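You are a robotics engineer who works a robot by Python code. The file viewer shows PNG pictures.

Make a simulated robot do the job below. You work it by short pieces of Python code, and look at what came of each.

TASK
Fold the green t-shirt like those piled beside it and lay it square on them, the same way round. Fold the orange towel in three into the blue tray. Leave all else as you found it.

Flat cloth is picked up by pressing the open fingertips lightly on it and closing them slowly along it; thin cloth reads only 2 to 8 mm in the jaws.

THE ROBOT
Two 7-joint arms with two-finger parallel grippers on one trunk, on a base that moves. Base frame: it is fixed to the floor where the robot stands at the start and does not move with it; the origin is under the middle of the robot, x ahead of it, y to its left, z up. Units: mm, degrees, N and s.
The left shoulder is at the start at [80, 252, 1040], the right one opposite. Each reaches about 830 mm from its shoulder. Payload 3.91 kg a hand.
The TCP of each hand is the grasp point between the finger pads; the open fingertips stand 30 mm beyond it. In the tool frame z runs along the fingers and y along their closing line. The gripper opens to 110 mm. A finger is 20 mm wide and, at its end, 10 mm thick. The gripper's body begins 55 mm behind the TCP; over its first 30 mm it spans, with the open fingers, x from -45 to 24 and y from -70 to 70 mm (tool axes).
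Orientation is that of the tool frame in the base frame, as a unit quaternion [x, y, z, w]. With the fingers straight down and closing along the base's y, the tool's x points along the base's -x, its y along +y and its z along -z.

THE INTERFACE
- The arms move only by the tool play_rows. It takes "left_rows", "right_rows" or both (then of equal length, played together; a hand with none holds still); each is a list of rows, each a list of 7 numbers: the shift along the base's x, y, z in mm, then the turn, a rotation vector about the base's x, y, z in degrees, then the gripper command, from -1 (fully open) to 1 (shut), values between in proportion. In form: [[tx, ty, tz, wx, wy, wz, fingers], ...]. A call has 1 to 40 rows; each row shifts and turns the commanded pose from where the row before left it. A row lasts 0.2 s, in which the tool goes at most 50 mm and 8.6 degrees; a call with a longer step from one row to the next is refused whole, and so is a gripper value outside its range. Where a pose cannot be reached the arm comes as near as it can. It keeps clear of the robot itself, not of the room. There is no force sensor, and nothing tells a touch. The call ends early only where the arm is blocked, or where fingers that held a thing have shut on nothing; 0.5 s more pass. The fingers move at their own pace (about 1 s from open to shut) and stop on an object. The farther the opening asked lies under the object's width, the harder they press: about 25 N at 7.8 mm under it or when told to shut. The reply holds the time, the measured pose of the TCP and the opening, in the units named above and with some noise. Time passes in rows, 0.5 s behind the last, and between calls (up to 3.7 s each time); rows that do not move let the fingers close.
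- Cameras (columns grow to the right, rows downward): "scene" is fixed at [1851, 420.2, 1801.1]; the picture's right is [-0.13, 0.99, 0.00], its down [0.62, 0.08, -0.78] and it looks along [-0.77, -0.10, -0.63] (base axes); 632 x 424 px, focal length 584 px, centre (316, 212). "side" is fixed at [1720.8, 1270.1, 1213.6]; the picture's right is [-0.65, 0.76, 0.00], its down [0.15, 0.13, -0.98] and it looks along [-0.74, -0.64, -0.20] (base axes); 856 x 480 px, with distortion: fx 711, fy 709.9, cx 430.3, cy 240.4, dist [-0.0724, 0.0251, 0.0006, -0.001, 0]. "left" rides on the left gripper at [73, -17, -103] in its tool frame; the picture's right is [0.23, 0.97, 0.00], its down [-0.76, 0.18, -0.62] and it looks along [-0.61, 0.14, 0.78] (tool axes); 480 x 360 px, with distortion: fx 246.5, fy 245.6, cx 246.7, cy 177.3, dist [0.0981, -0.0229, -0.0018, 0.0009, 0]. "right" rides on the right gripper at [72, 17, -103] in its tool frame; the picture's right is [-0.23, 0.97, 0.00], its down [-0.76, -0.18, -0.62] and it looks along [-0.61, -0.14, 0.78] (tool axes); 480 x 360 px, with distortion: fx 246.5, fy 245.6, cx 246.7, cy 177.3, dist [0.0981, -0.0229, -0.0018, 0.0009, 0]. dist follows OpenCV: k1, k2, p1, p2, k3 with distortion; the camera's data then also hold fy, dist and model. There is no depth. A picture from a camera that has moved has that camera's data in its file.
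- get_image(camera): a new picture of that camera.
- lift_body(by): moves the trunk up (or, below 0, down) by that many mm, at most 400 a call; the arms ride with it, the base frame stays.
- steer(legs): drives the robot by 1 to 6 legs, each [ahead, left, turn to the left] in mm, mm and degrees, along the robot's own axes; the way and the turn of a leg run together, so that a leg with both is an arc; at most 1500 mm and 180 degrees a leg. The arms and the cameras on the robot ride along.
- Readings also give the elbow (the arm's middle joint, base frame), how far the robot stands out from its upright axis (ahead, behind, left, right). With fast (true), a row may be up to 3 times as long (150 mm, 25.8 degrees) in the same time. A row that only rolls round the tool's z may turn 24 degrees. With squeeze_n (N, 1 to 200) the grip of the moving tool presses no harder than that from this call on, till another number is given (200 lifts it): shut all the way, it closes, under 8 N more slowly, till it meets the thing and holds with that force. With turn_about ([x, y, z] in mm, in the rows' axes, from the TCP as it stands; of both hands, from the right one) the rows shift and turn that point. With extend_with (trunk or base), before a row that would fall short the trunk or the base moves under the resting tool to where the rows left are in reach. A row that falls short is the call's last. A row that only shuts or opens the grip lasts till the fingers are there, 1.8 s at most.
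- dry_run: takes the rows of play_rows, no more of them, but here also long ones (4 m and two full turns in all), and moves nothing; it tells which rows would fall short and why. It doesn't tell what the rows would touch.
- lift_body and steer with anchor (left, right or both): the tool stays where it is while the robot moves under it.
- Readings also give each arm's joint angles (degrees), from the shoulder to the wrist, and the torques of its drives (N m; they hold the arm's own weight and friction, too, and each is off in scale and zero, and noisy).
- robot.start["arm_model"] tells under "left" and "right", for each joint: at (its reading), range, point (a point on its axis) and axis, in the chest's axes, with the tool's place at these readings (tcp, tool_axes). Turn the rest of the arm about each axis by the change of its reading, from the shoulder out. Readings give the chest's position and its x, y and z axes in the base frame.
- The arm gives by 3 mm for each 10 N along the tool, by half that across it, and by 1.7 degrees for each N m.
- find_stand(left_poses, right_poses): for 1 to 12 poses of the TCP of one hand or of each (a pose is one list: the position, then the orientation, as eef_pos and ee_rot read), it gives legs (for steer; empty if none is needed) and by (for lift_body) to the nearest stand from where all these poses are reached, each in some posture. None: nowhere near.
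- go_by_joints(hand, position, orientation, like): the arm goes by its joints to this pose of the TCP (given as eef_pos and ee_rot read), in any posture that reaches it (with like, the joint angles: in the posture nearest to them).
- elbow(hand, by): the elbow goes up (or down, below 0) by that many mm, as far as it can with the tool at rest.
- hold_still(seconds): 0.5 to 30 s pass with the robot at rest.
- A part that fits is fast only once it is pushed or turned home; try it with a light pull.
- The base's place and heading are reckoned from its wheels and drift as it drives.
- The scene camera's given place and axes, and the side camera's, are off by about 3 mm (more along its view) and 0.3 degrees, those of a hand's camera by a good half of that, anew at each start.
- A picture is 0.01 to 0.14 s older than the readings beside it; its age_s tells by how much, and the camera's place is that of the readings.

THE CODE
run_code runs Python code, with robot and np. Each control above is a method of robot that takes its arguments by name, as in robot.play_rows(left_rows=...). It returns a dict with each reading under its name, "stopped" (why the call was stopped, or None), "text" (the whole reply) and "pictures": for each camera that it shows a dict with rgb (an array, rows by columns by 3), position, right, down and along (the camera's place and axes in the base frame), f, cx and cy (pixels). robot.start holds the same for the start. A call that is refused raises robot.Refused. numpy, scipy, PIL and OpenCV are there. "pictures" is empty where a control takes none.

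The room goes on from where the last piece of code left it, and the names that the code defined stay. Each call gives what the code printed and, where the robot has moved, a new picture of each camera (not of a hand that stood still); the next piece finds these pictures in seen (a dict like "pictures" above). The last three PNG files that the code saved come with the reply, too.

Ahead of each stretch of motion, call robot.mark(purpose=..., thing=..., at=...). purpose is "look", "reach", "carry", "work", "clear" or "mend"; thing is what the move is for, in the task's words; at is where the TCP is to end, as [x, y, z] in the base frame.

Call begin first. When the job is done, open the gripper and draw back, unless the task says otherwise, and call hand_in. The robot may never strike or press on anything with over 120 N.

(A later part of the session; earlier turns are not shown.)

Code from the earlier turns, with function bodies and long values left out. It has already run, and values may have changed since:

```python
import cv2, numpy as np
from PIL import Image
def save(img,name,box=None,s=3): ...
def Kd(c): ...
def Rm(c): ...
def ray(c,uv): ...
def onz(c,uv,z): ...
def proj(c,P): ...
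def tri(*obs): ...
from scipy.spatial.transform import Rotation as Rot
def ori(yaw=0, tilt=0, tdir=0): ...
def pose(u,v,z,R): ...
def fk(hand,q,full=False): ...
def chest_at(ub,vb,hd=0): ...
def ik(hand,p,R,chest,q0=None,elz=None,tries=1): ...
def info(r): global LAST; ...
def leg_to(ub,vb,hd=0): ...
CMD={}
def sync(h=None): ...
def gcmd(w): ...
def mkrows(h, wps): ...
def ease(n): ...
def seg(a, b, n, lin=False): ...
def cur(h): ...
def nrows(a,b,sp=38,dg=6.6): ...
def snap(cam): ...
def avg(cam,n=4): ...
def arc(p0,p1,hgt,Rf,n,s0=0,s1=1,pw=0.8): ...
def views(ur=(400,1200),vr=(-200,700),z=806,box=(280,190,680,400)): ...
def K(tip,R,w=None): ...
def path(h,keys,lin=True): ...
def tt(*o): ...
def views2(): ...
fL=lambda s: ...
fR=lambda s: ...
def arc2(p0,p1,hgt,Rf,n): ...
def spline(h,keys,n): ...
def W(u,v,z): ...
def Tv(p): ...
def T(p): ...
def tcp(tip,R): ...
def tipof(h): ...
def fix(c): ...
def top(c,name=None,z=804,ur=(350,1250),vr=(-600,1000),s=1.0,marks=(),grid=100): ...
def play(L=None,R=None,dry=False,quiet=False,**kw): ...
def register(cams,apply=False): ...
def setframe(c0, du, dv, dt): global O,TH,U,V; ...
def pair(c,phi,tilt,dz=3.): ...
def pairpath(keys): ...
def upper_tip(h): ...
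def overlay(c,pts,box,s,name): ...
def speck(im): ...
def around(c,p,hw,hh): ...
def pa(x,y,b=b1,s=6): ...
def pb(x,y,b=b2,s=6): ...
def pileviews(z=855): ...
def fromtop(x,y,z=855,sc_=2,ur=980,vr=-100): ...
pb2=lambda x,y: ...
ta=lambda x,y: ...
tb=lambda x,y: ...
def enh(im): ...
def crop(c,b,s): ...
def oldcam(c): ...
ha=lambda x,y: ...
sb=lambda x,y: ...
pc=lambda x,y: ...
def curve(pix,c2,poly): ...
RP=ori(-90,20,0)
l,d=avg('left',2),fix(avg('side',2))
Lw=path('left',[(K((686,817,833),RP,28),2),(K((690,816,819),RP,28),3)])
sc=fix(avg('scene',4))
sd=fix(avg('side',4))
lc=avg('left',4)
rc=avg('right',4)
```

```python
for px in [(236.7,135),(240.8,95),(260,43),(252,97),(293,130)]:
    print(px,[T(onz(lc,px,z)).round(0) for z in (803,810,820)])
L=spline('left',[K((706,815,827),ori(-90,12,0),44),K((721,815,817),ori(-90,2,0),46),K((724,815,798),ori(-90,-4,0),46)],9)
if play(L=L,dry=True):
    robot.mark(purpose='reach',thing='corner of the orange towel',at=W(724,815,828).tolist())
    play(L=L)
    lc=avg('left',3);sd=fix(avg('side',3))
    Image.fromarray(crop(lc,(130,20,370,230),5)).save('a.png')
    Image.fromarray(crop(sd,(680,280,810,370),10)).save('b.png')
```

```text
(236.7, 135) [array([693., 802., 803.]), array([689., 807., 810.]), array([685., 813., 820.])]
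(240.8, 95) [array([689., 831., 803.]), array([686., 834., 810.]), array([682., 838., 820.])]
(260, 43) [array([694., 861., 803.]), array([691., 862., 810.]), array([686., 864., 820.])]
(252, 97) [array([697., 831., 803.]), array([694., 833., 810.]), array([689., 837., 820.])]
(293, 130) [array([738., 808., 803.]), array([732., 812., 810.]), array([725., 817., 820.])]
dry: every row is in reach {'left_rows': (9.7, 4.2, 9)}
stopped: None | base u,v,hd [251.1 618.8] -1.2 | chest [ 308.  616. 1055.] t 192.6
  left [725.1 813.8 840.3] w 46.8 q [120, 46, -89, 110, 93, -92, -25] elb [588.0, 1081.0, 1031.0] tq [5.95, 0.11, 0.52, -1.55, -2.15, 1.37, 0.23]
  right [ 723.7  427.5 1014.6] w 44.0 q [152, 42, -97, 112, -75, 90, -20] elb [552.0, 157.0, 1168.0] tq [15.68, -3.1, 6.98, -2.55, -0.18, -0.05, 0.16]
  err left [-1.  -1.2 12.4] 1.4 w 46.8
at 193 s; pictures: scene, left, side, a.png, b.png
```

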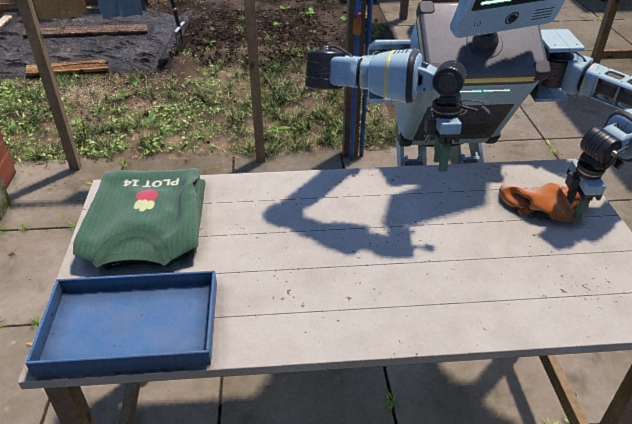

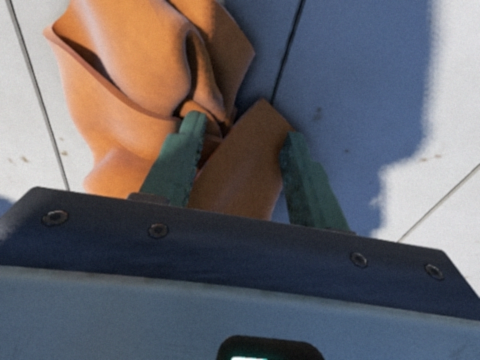

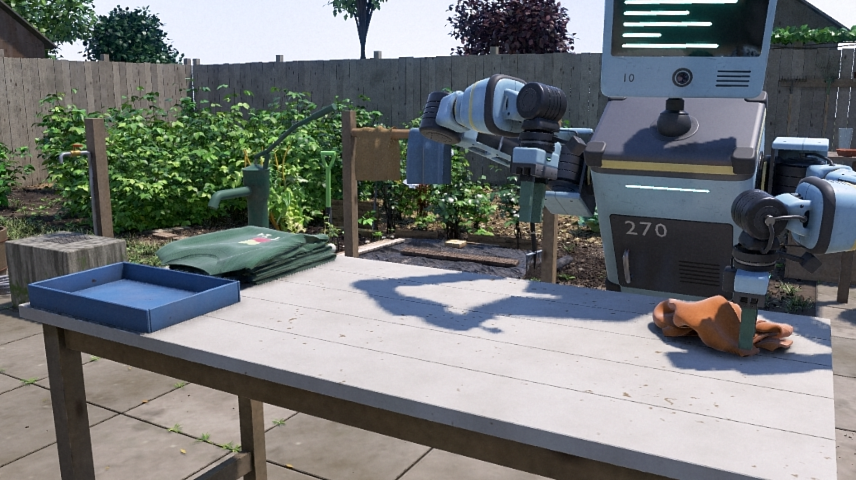

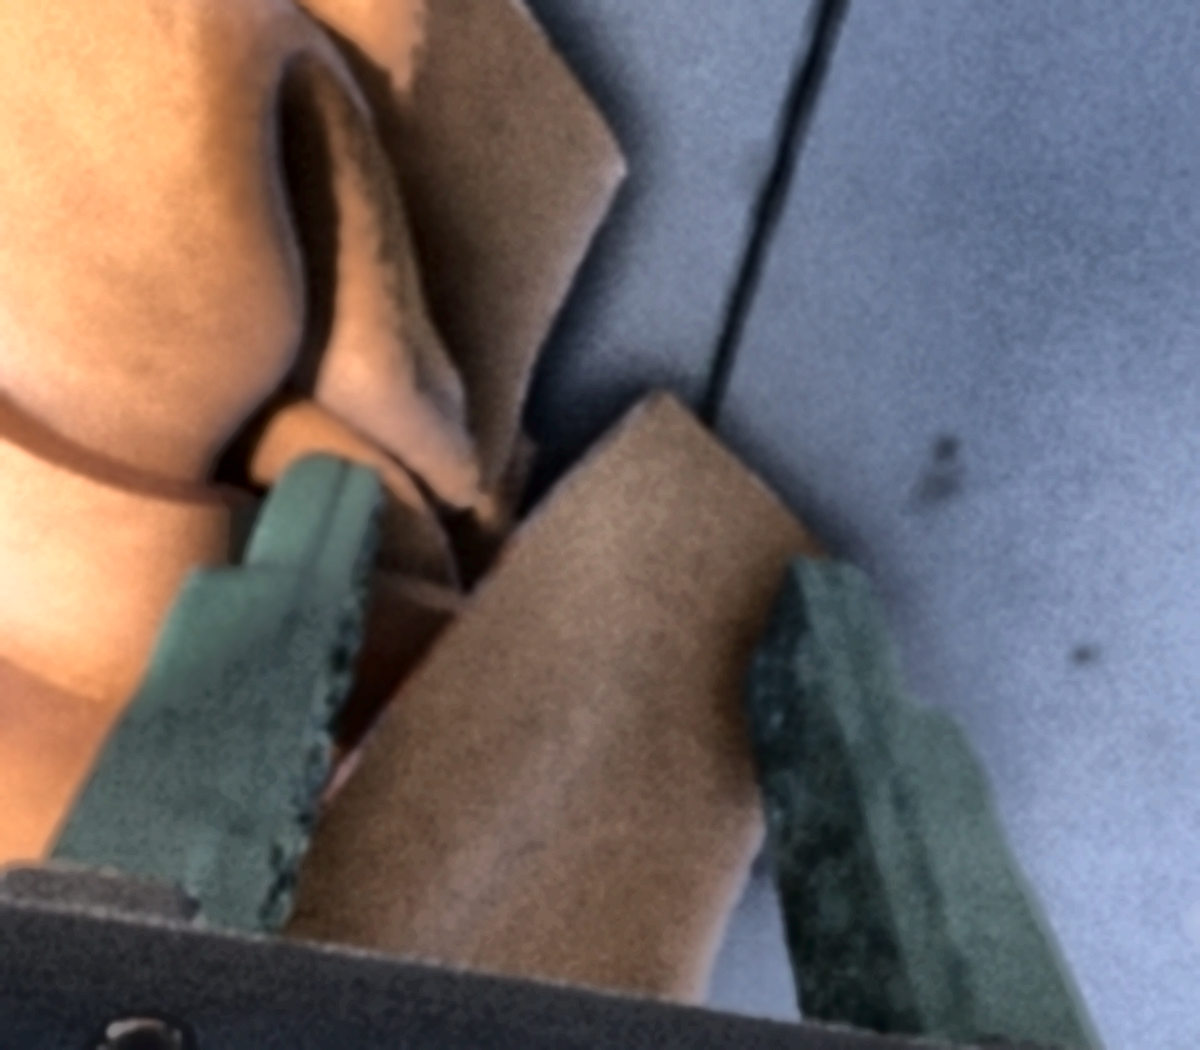

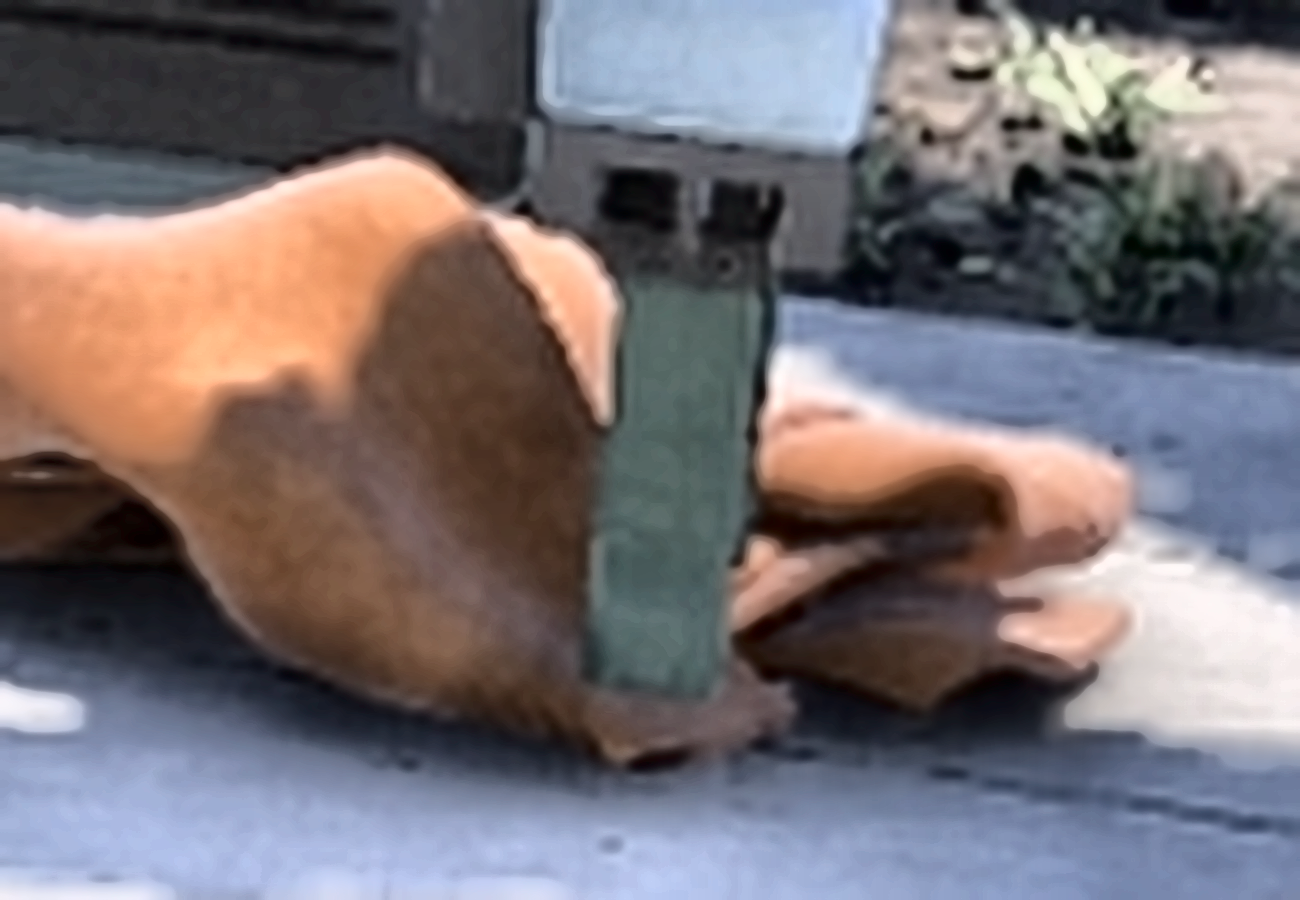

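```python
def cp(x,y,b=(130,20),s=5): return (b[0]+x/s-0.5,b[1]+y/s-0.5)
def cs(x,y,b=(680,280),s=10): return (b[0]+x/s-0.5,b[1]+y/s-0.5)
print('P',tt((lc,cp(662,392)),(sd,cs(792,690))))
print('Q',tt((lc,cp(625,168)),(sd,cs(920,708))))
for nm,px in [('P',(662,392)),('e1a',(520,525)),('e1b',(460,600)),('e1c',(330,795)),('e2a',(825,550)),('e2b',(765,830)),('e2c',(710,990)),('low',(450,560)),('low2',(520,450)),('nf',(380,480)),('ff',(795,560))]:
    print(nm,[T(onz(lc,cp(*px),z)).round(0) for z in (803,810,820)])
for px in [(610,760),(792,700),(420,715),(250,640)]:
    print(px,[T(onz(sd,cs(*px),z)).round(0) for z in (801,805,810)])
top(lc,'a.png',z=805,ur=(620,820),vr=(740,900),s=5,grid=20)
```

```text
P (array([725.6, 837.7, 810.9]), [[-0.4, 1.2], [0.4, 0.2]])
Q (array([716.2, 857.1, 808. ]), [[-0.4, 1.5], [0.5, 0.1]])
P [array([726., 836., 803.]), array([726., 838., 810.]), array([725., 842., 820.])]
e1a [array([713., 815., 803.]), array([713., 818., 810.]), array([714., 823., 820.])]
e1b [array([708., 802., 803.]), array([708., 806., 810.]), array([709., 812., 820.])]
e1c [array([694., 764., 803.]), array([695., 770., 810.]), array([697., 778., 820.])]
e2a [array([751., 822., 803.]), array([749., 825., 810.]), array([747., 829., 820.])]
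e2b [array([758., 777., 803.]), array([756., 782., 810.]), array([753., 790., 820.])]
e2c [array([760., 741., 803.]), array([758., 748., 810.]), array([755., 759., 820.])]
low [array([705., 808., 803.]), array([706., 811., 810.]), array([707., 817., 820.])]
low2 [array([711., 824., 803.]), array([712., 827., 810.]), array([712., 832., 820.])]
nf [array([695., 816., 803.]), array([696., 819., 810.]), array([698., 824., 820.])]
ff [array([748., 819., 803.]), array([746., 823., 810.]), array([744., 827., 820.])]
(610, 760) [array([745., 811., 801.]), array([757., 812., 805.]), array([771., 813., 810.])]
(792, 700) [array([700., 836., 801.]), array([712., 837., 805.]), array([727., 837., 810.])]
(420, 715) [array([737., 781., 801.]), array([749., 782., 805.]), array([763., 783., 810.])]
(250, 640) [array([711., 750., 801.]), array([723., 751., 805.]), array([738., 753., 810.])]
at 193 s; pictures: a.png
```

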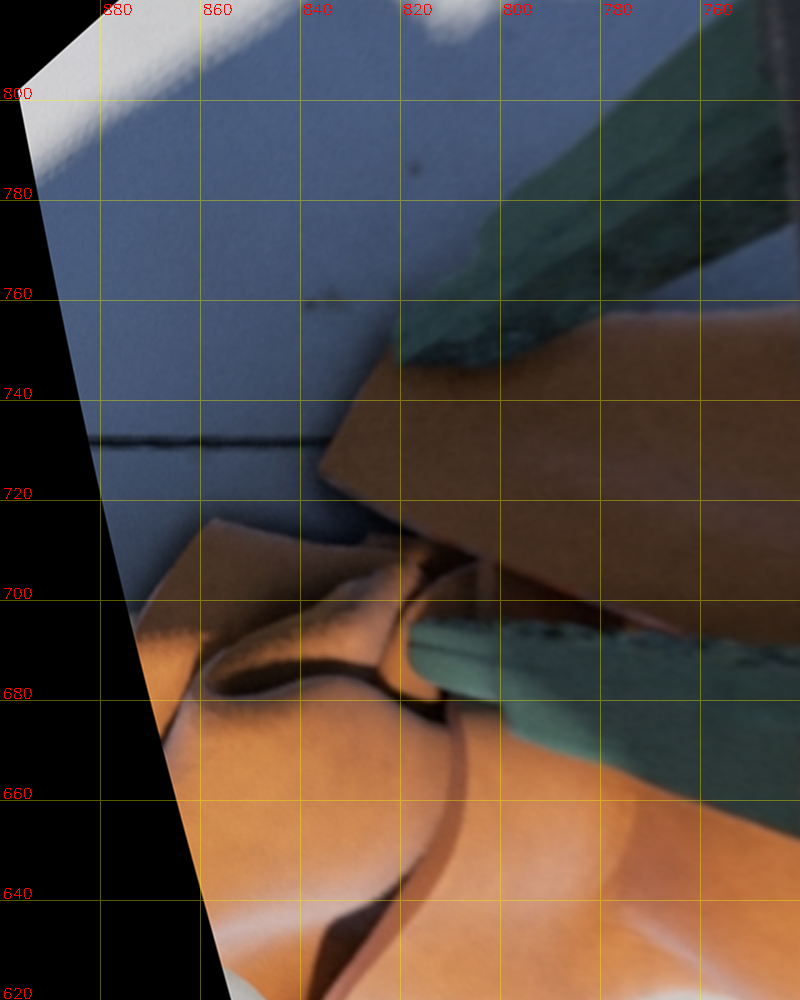

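```python
p0,r1=ray(lc,cp(470,590));_,r2=ray(lc,cp(330,795));n=np.cross(r1,r2)
for px in [(740,655),(605,420),(550,320),(490,220)]:
    p,v=ray(sd,cs(*px));t=(p0-p)@n/(v@n);x=p+v*t
    print(px,T(x).round(0),((proj(lc,x[None])[0]-[130,20]+.5)*5).round(0))
sc=fix(avg('scene',5));rc=avg('right',3)
Image.fromarray(crop(sc,(490,165,620,240),11)).save('a.png')
Image.fromarray(crop(sd,(640,280,810,370),8)).save('b.png')
```

```text
(740, 655) [716. 828. 813.] [555. 464.]
(605, 420) [702. 803. 846.] [339. 781.]
(550, 320) [696. 792. 860.] [233. 935.]
(490, 220) [690. 781. 875.] [ 111. 1111.]
at 193 s; pictures: a.png, b.png
```

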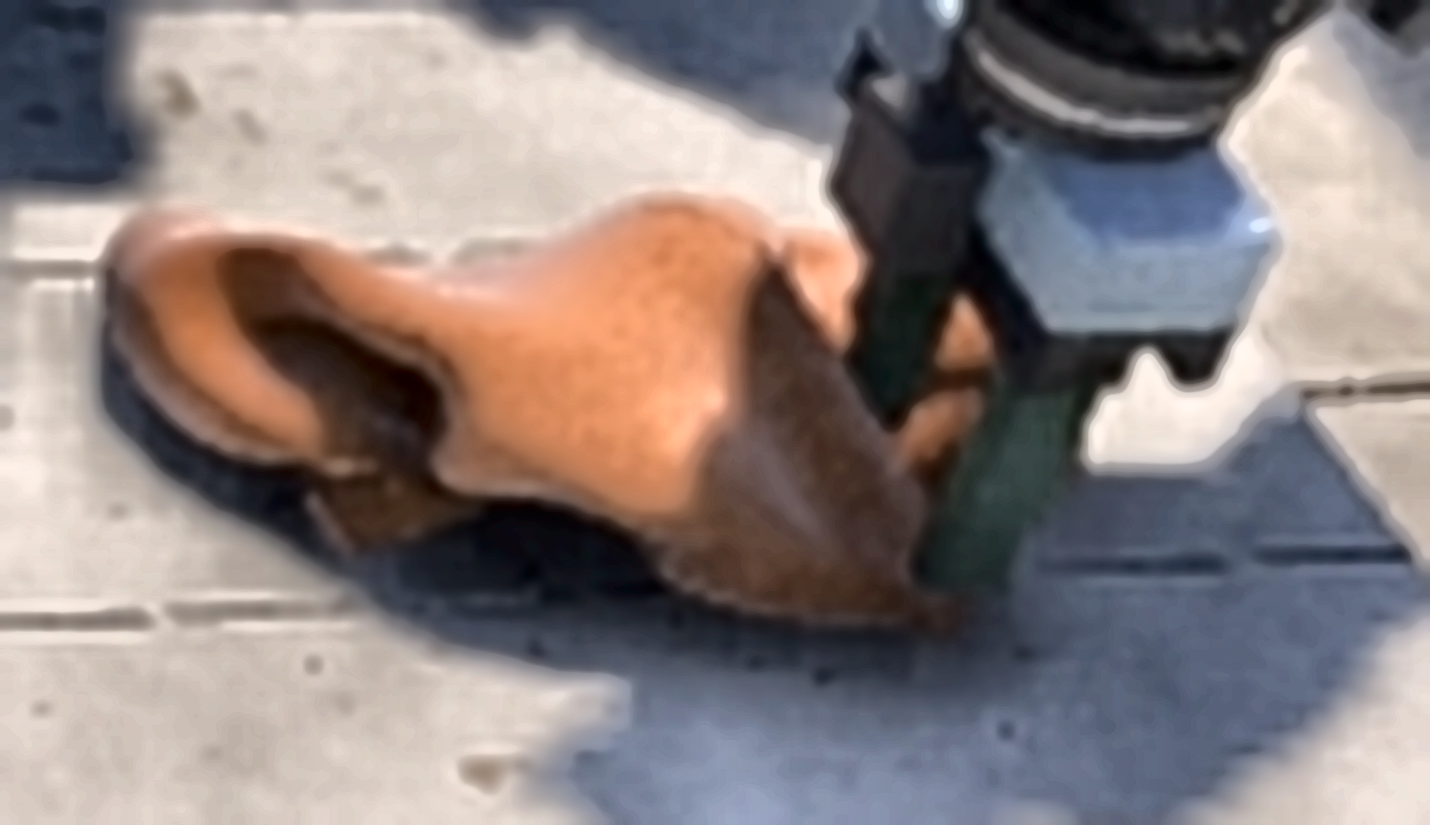

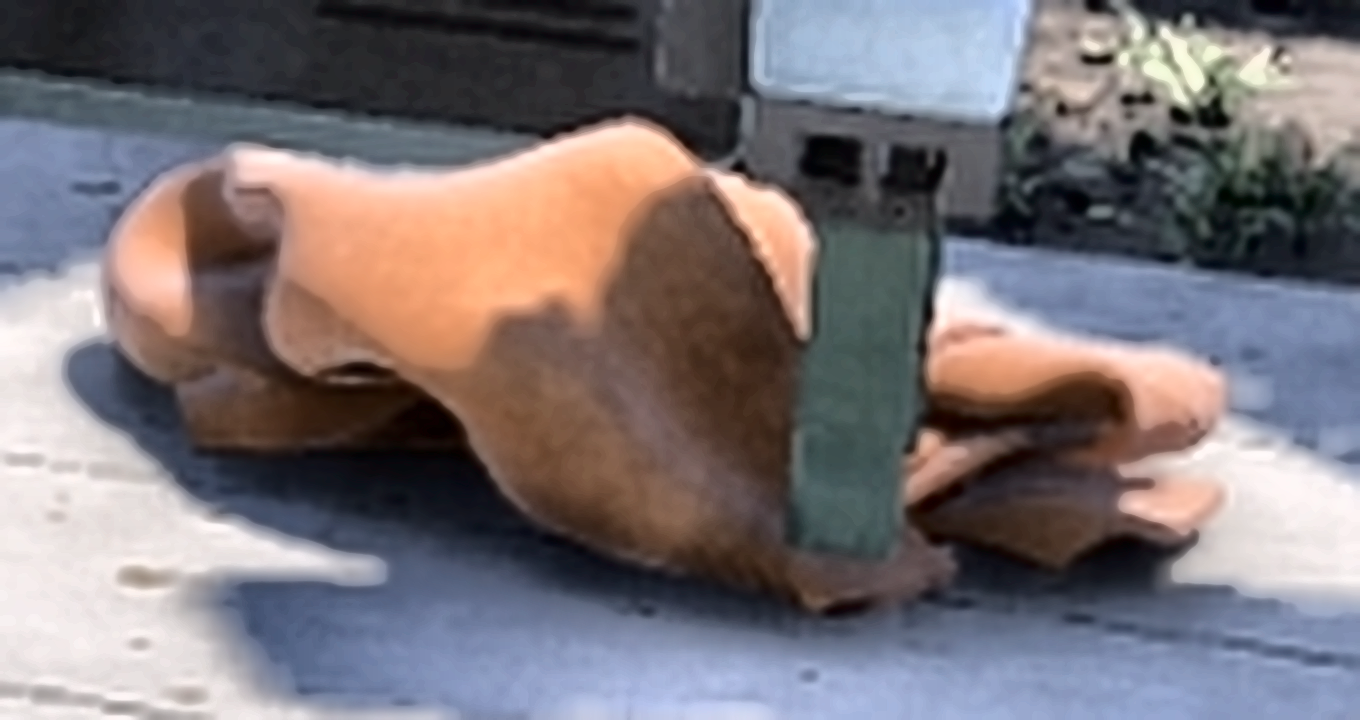

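```python
RP2=ori(-90,32,-90)
L=spline('left',[K((722,815,823),ori(-90,10,-90),48),K((720,810,832),ori(-90,24,-90),50),K((719,803,828),RP2,50)],8)
if play(L=L,dry=True):
    robot.mark(purpose='reach',thing='corner of the orange towel',at=tcp((719,803,828),RP2).tolist())
    play(L=L)
    lc=avg('left',3);sd=fix(avg('side',3));sc=fix(avg('scene',4))
    Image.fromarray(crop(lc,(130,20,370,230),5)).save('a.png')
    Image.fromarray(crop(sd,(680,280,810,370),10)).save('b.png')
    Image.fromarray(crop(sc,(490,165,620,240),11)).save('c.png')
```

```text
dry: every row is in reach {'left_rows': (9.7, 6.5, 8)}
stopped: None | base u,v,hd [251.1 618.8] -1.2 | chest [ 310.  617. 1055.] t 194.7
  left [719.4 818.6 853.7] w 49.0 q [111, 63, -80, 116, 104, -66, -40] elb [512.0, 1148.0, 1010.0] tq [12.85, 2.38, 7.66, 0.39, 0.0, 0.53, 0.12]
  right [ 725.   427.8 1014. ] w 44.0 q [152, 42, -97, 112, -75, 90, -20] elb [552.0, 157.0, 1168.0] tq [16.47, -3.67, 7.14, -2.67, -0.13, -0.07, 0.19]
  err left [ 0.4 -0.3  0.3] 0.3 w 49.0
at 195 s; pictures: scene, left, side, a.png, b.png, c.png
```

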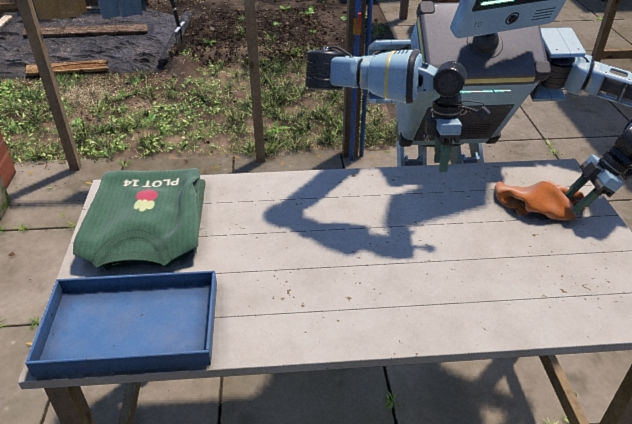

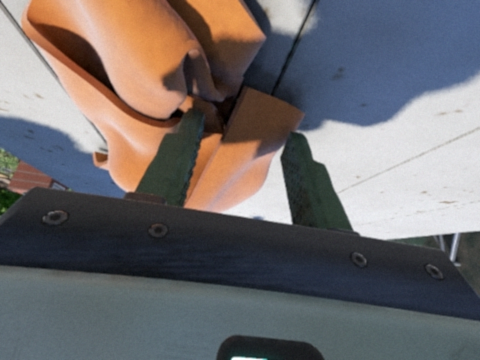

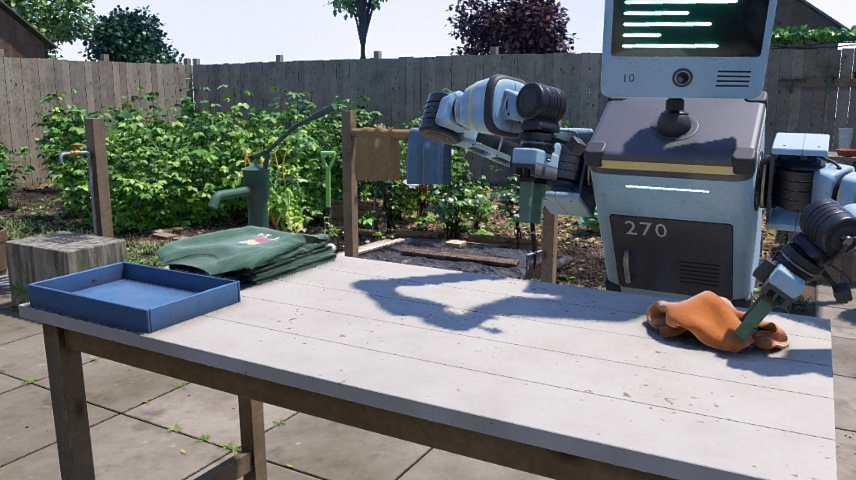

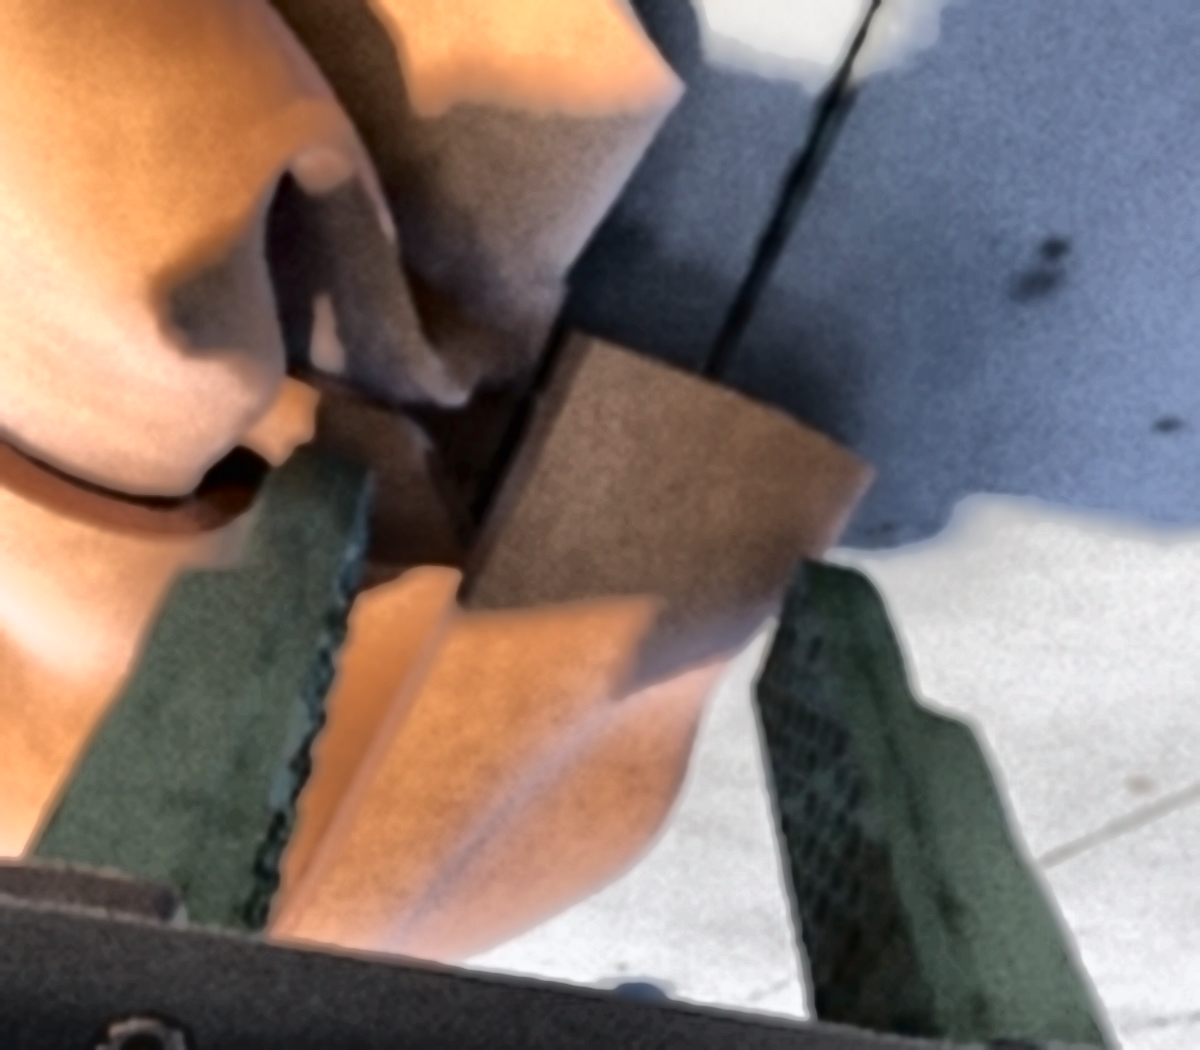

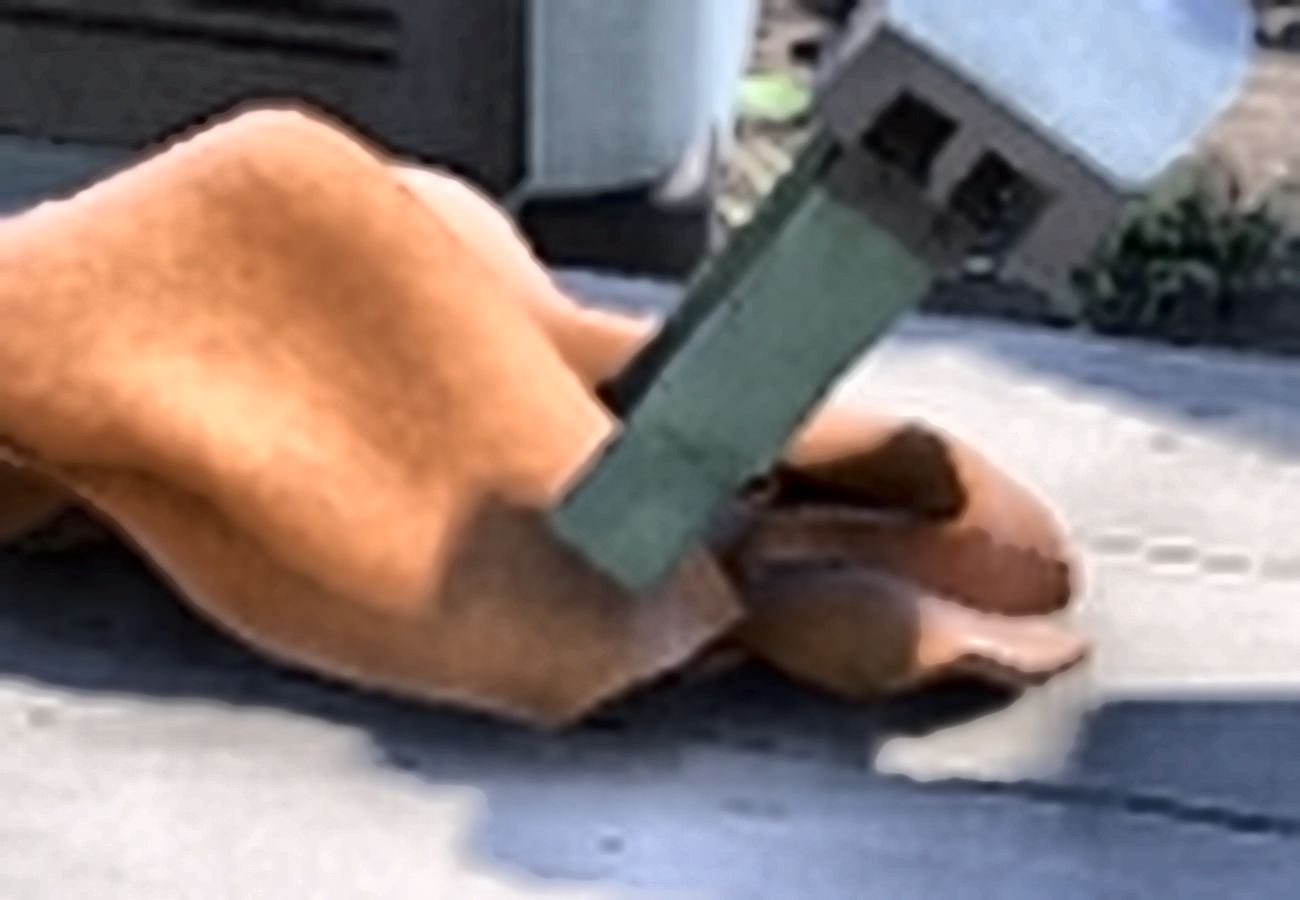

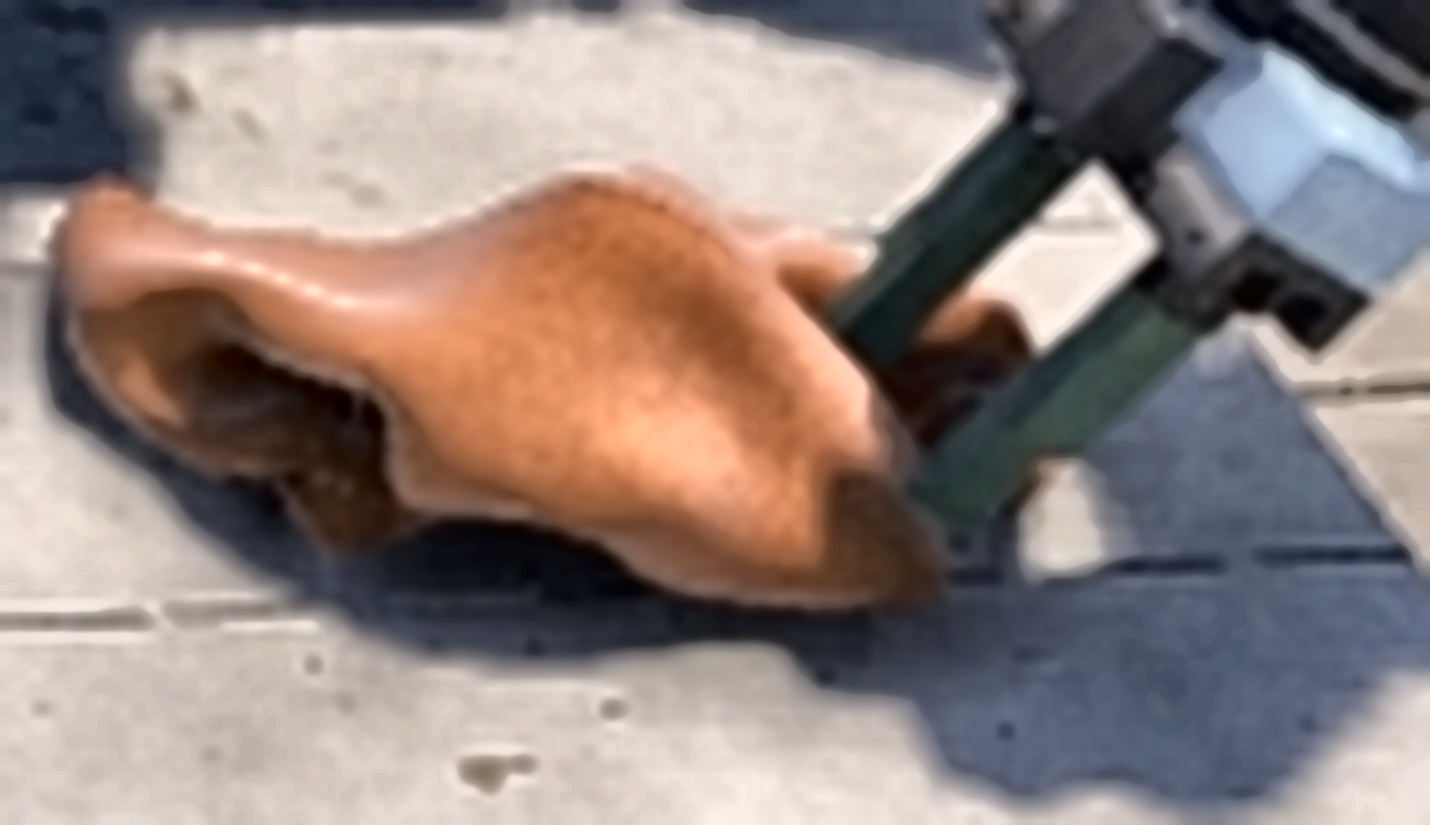

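```python
def intool(h,pT):
    return CMD[h][1].inv().apply(W(*pT)-CMD[h][0]).round(1)
for nm,a,b in [('P',(580,335),(745,610)),('A',(872,472),(555,725))]:
    x=tt((lc,cp(*a)),(sd,cs(*b)));print(nm,x,intool('left',x[0]))
p0,r1=ray(lc,cp(462,610));_,r2=ray(lc,cp(290,925));n=np.cross(r1,r2)
for px in [(705,545),(615,425),(540,330),(400,185)]:
    p,v=ray(sd,cs(*px));t=(p0-p)@n/(v@n);x=p+v*t
    print(px,T(x).round(0),((proj(lc,x[None])[0]-[130,20]+.5)*5).round(0),intool('left',T(x)))
```

```text
P (array([711.8, 829. , 817.9]), [[-1.3, 3.1], [0.6, 0.8]]) [27.4 -7.2 24.8]
A (array([754.3, 804.1, 807.4]), [[-1.3, 2.3], [0.6, 0.8]]) [11.8 35.3 46.9]
(705, 545) [710. 821. 829.] [531. 482.] [14.5 -8.9 19.8]
(615, 425) [703. 804. 845.] [430. 670.] [ -8.1 -15.8  14.5]
(540, 330) [698. 791. 859.] [356. 805.] [-26.6 -21.5  10.5]
(400, 185) [688. 765. 878.] [254. 991.] [-58.6 -30.6   7.2]
at 195 s; pictures: none, as the robot has not moved
```

```python
L=path('left',[(K((717,800,823),RP2,32),3),(K((712,799,823),RP2,0),6),(K((712,799,823),RP2,0),1)])
robot.mark(purpose='reach',thing='corner of the orange towel',at=tcp((712,799,823),RP2).tolist())
play(L=L)
lc=avg('left',3);sd=fix(avg('side',3))
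Image.fromarray(crop(lc,(130,20,370,230),5)).save('a.png')
Image.fromarray(crop(sd,(680,280,810,370),10)).save('b.png')
```

```text
stopped: None | base u,v,hd [251.2 618.7] -1.2 | chest [ 310.  617. 1055.] t 197.8
  left [712.6 814.6 849. ] w 2.5 q [110, 63, -80, 117, 104, -65, -40] elb [510.0, 1148.0, 1008.0] tq [12.86, 2.04, 7.02, 0.72, 0.03, 0.33, 0.1]
  right [ 725.1  427.9 1014.1] w 44.0 q [152, 42, -97, 112, -75, 90, -20] elb [552.0, 157.0, 1168.0] tq [16.26, -3.25, 6.98, -2.04, -0.18, -0.06, 0.2]
  err left [ 0.6 -0.3  0.6] 0.2 w 2.5
at 198 s; pictures: scene, left, side, a.png, b.png
```

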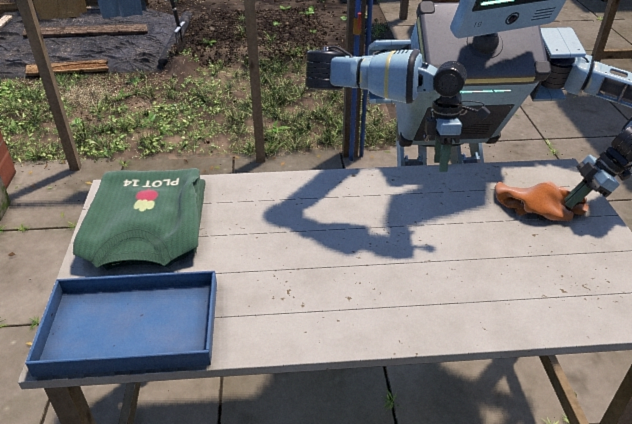

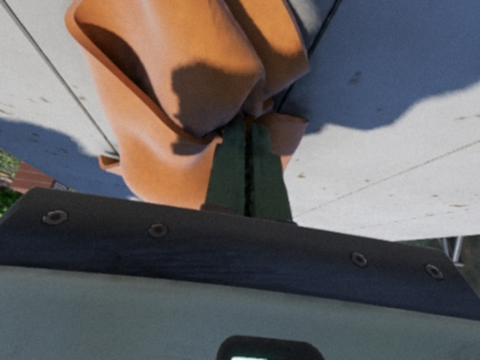

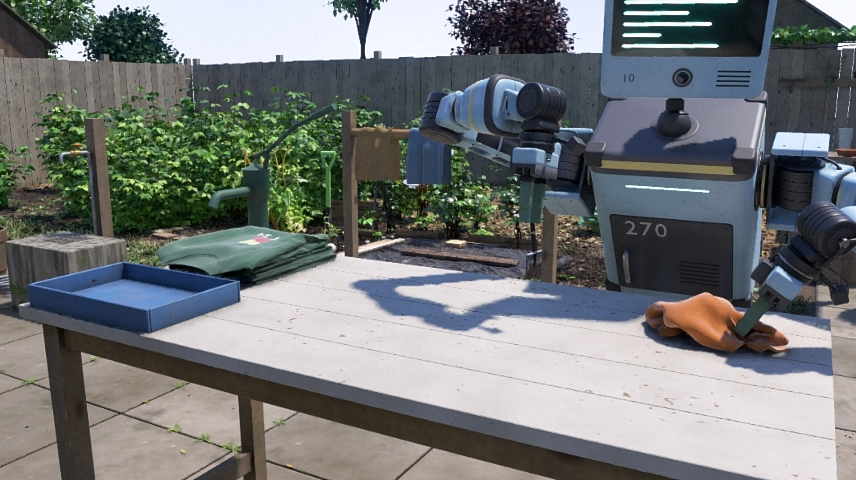

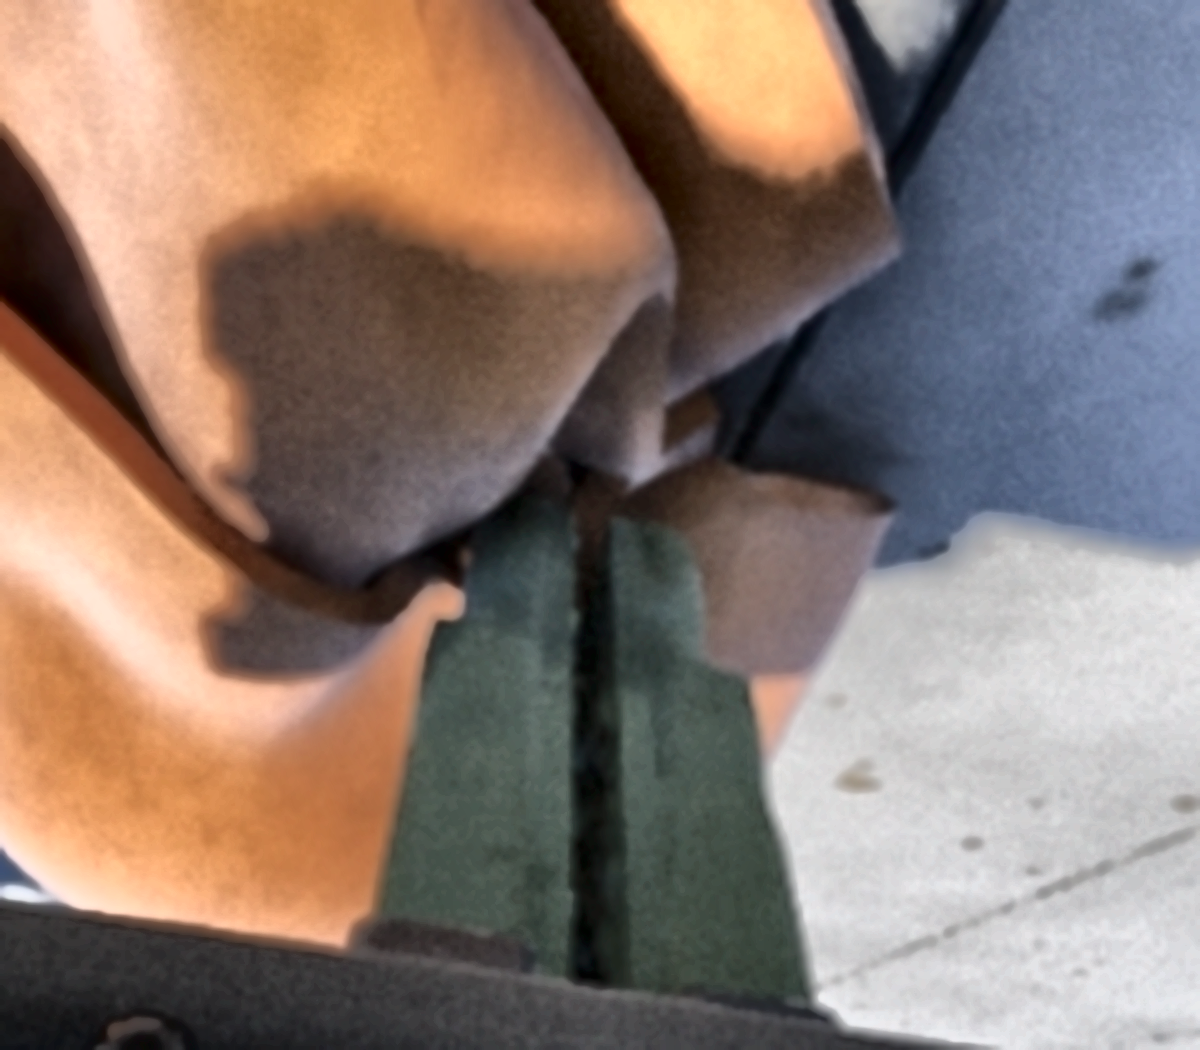

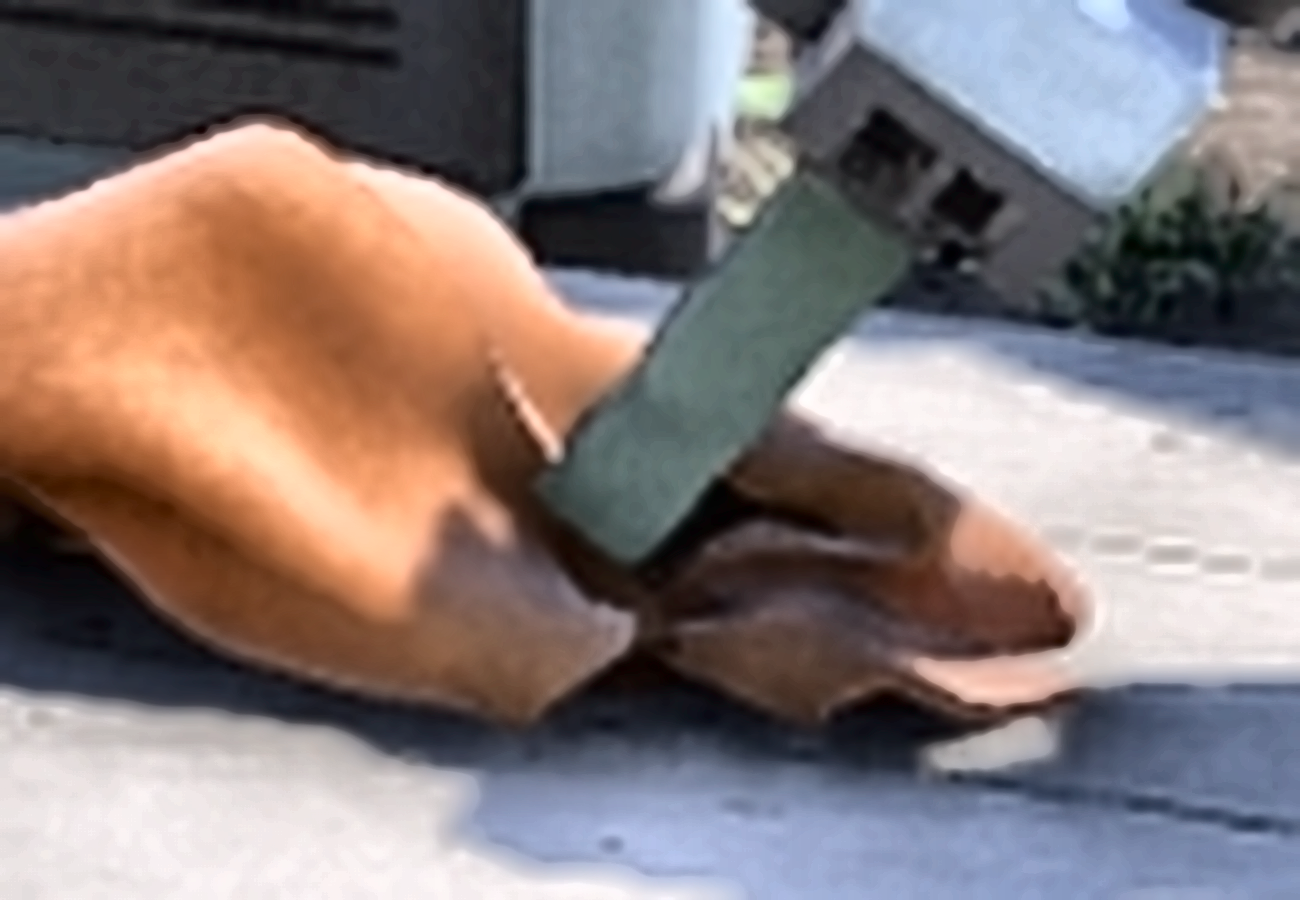

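```python
Rtop=ori(-90,50,0)
Rmid=Rot.from_rotvec((Rtop*RP2.inv()).as_rotvec()*0.5)*RP2
Rm1=Rot.from_rotvec((Rtop*RP2.inv()).as_rotvec()*0.2)*RP2
L=spline('left',[K((718,785,900),Rm1,0),K((740,745,1090),Rmid,0),K((780,720,1330),Rtop,0)],24)
if play(L=L,dry=True):
    robot.mark(purpose='carry',thing='orange towel, lifted by a corner',at=tcp((780,720,1330),Rtop).tolist())
    play(L=L)
```

```text
dry: every row is in reach {'left_rows': (34.5, 4.2, 24)}
stopped: None | base u,v,hd [251.1 618.8] -1.2 | chest [ 309.  616. 1055.] t 203.1
  left [ 756.8  719.1 1349.5] w 2.5 q [169, 21, -74, 79, 83, -105, -32] elb [549.0, 954.0, 1282.0] tq [12.41, 1.61, 4.79, -3.31, -1.07, 0.75, 0.17]
  right [ 724.9  427.7 1014. ] w 44.0 q [152, 42, -97, 112, -75, 90, -20] elb [552.0, 157.0, 1168.0] tq [15.99, -2.64, 7.08, -2.24, -0.27, -0.17, 0.19]
  err left [-0.3 -0.9  0.2] 0.3 w 2.5
at 203 s; pictures: scene, left, side
```

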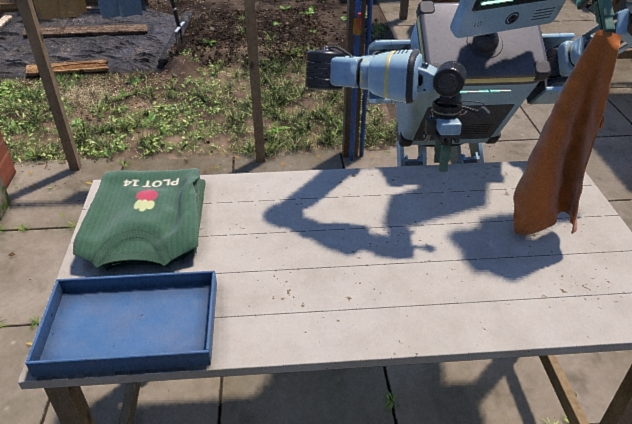

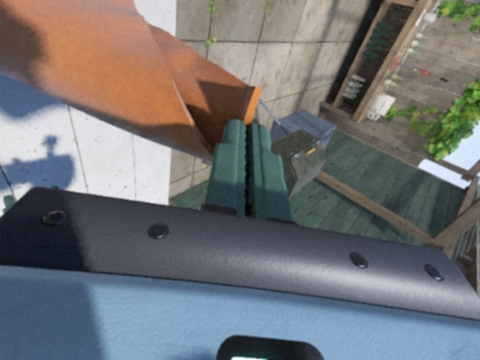

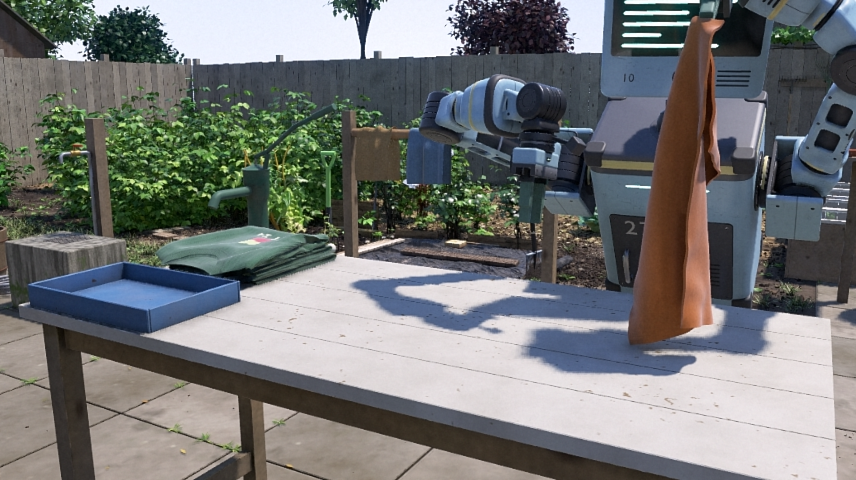

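```python
sc=fix(avg('scene',5)); sd=fix(avg('side',4)); lc=avg('left',3); rc=avg('right',3)
A=crop(sc,(490,0,632,250),5);B=crop(sd,(600,0,760,357),3.5)
Image.fromarray(np.hstack([A[:1249],B[:1249]])).save('a.png')
Image.fromarray(np.hstack([cv2.resize(lc['rgb'],None,fx=2,fy=2,interpolation=cv2.INTER_CUBIC),cv2.resize(rc['rgb'],None,fx=2,fy=2,interpolation=cv2.INTER_CUBIC)])).save('b.png')
A=crop(sc,(550,20,632,150),9);B=crop(sd,(660,5,750,200),6)
Image.fromarray(np.hstack([A,B])).save('c.png')
print(A.shape,B.shape)
```

```text
(1170, 738, 3) (1170, 540, 3)
at 208 s; pictures: a.png, b.png, c.png
```

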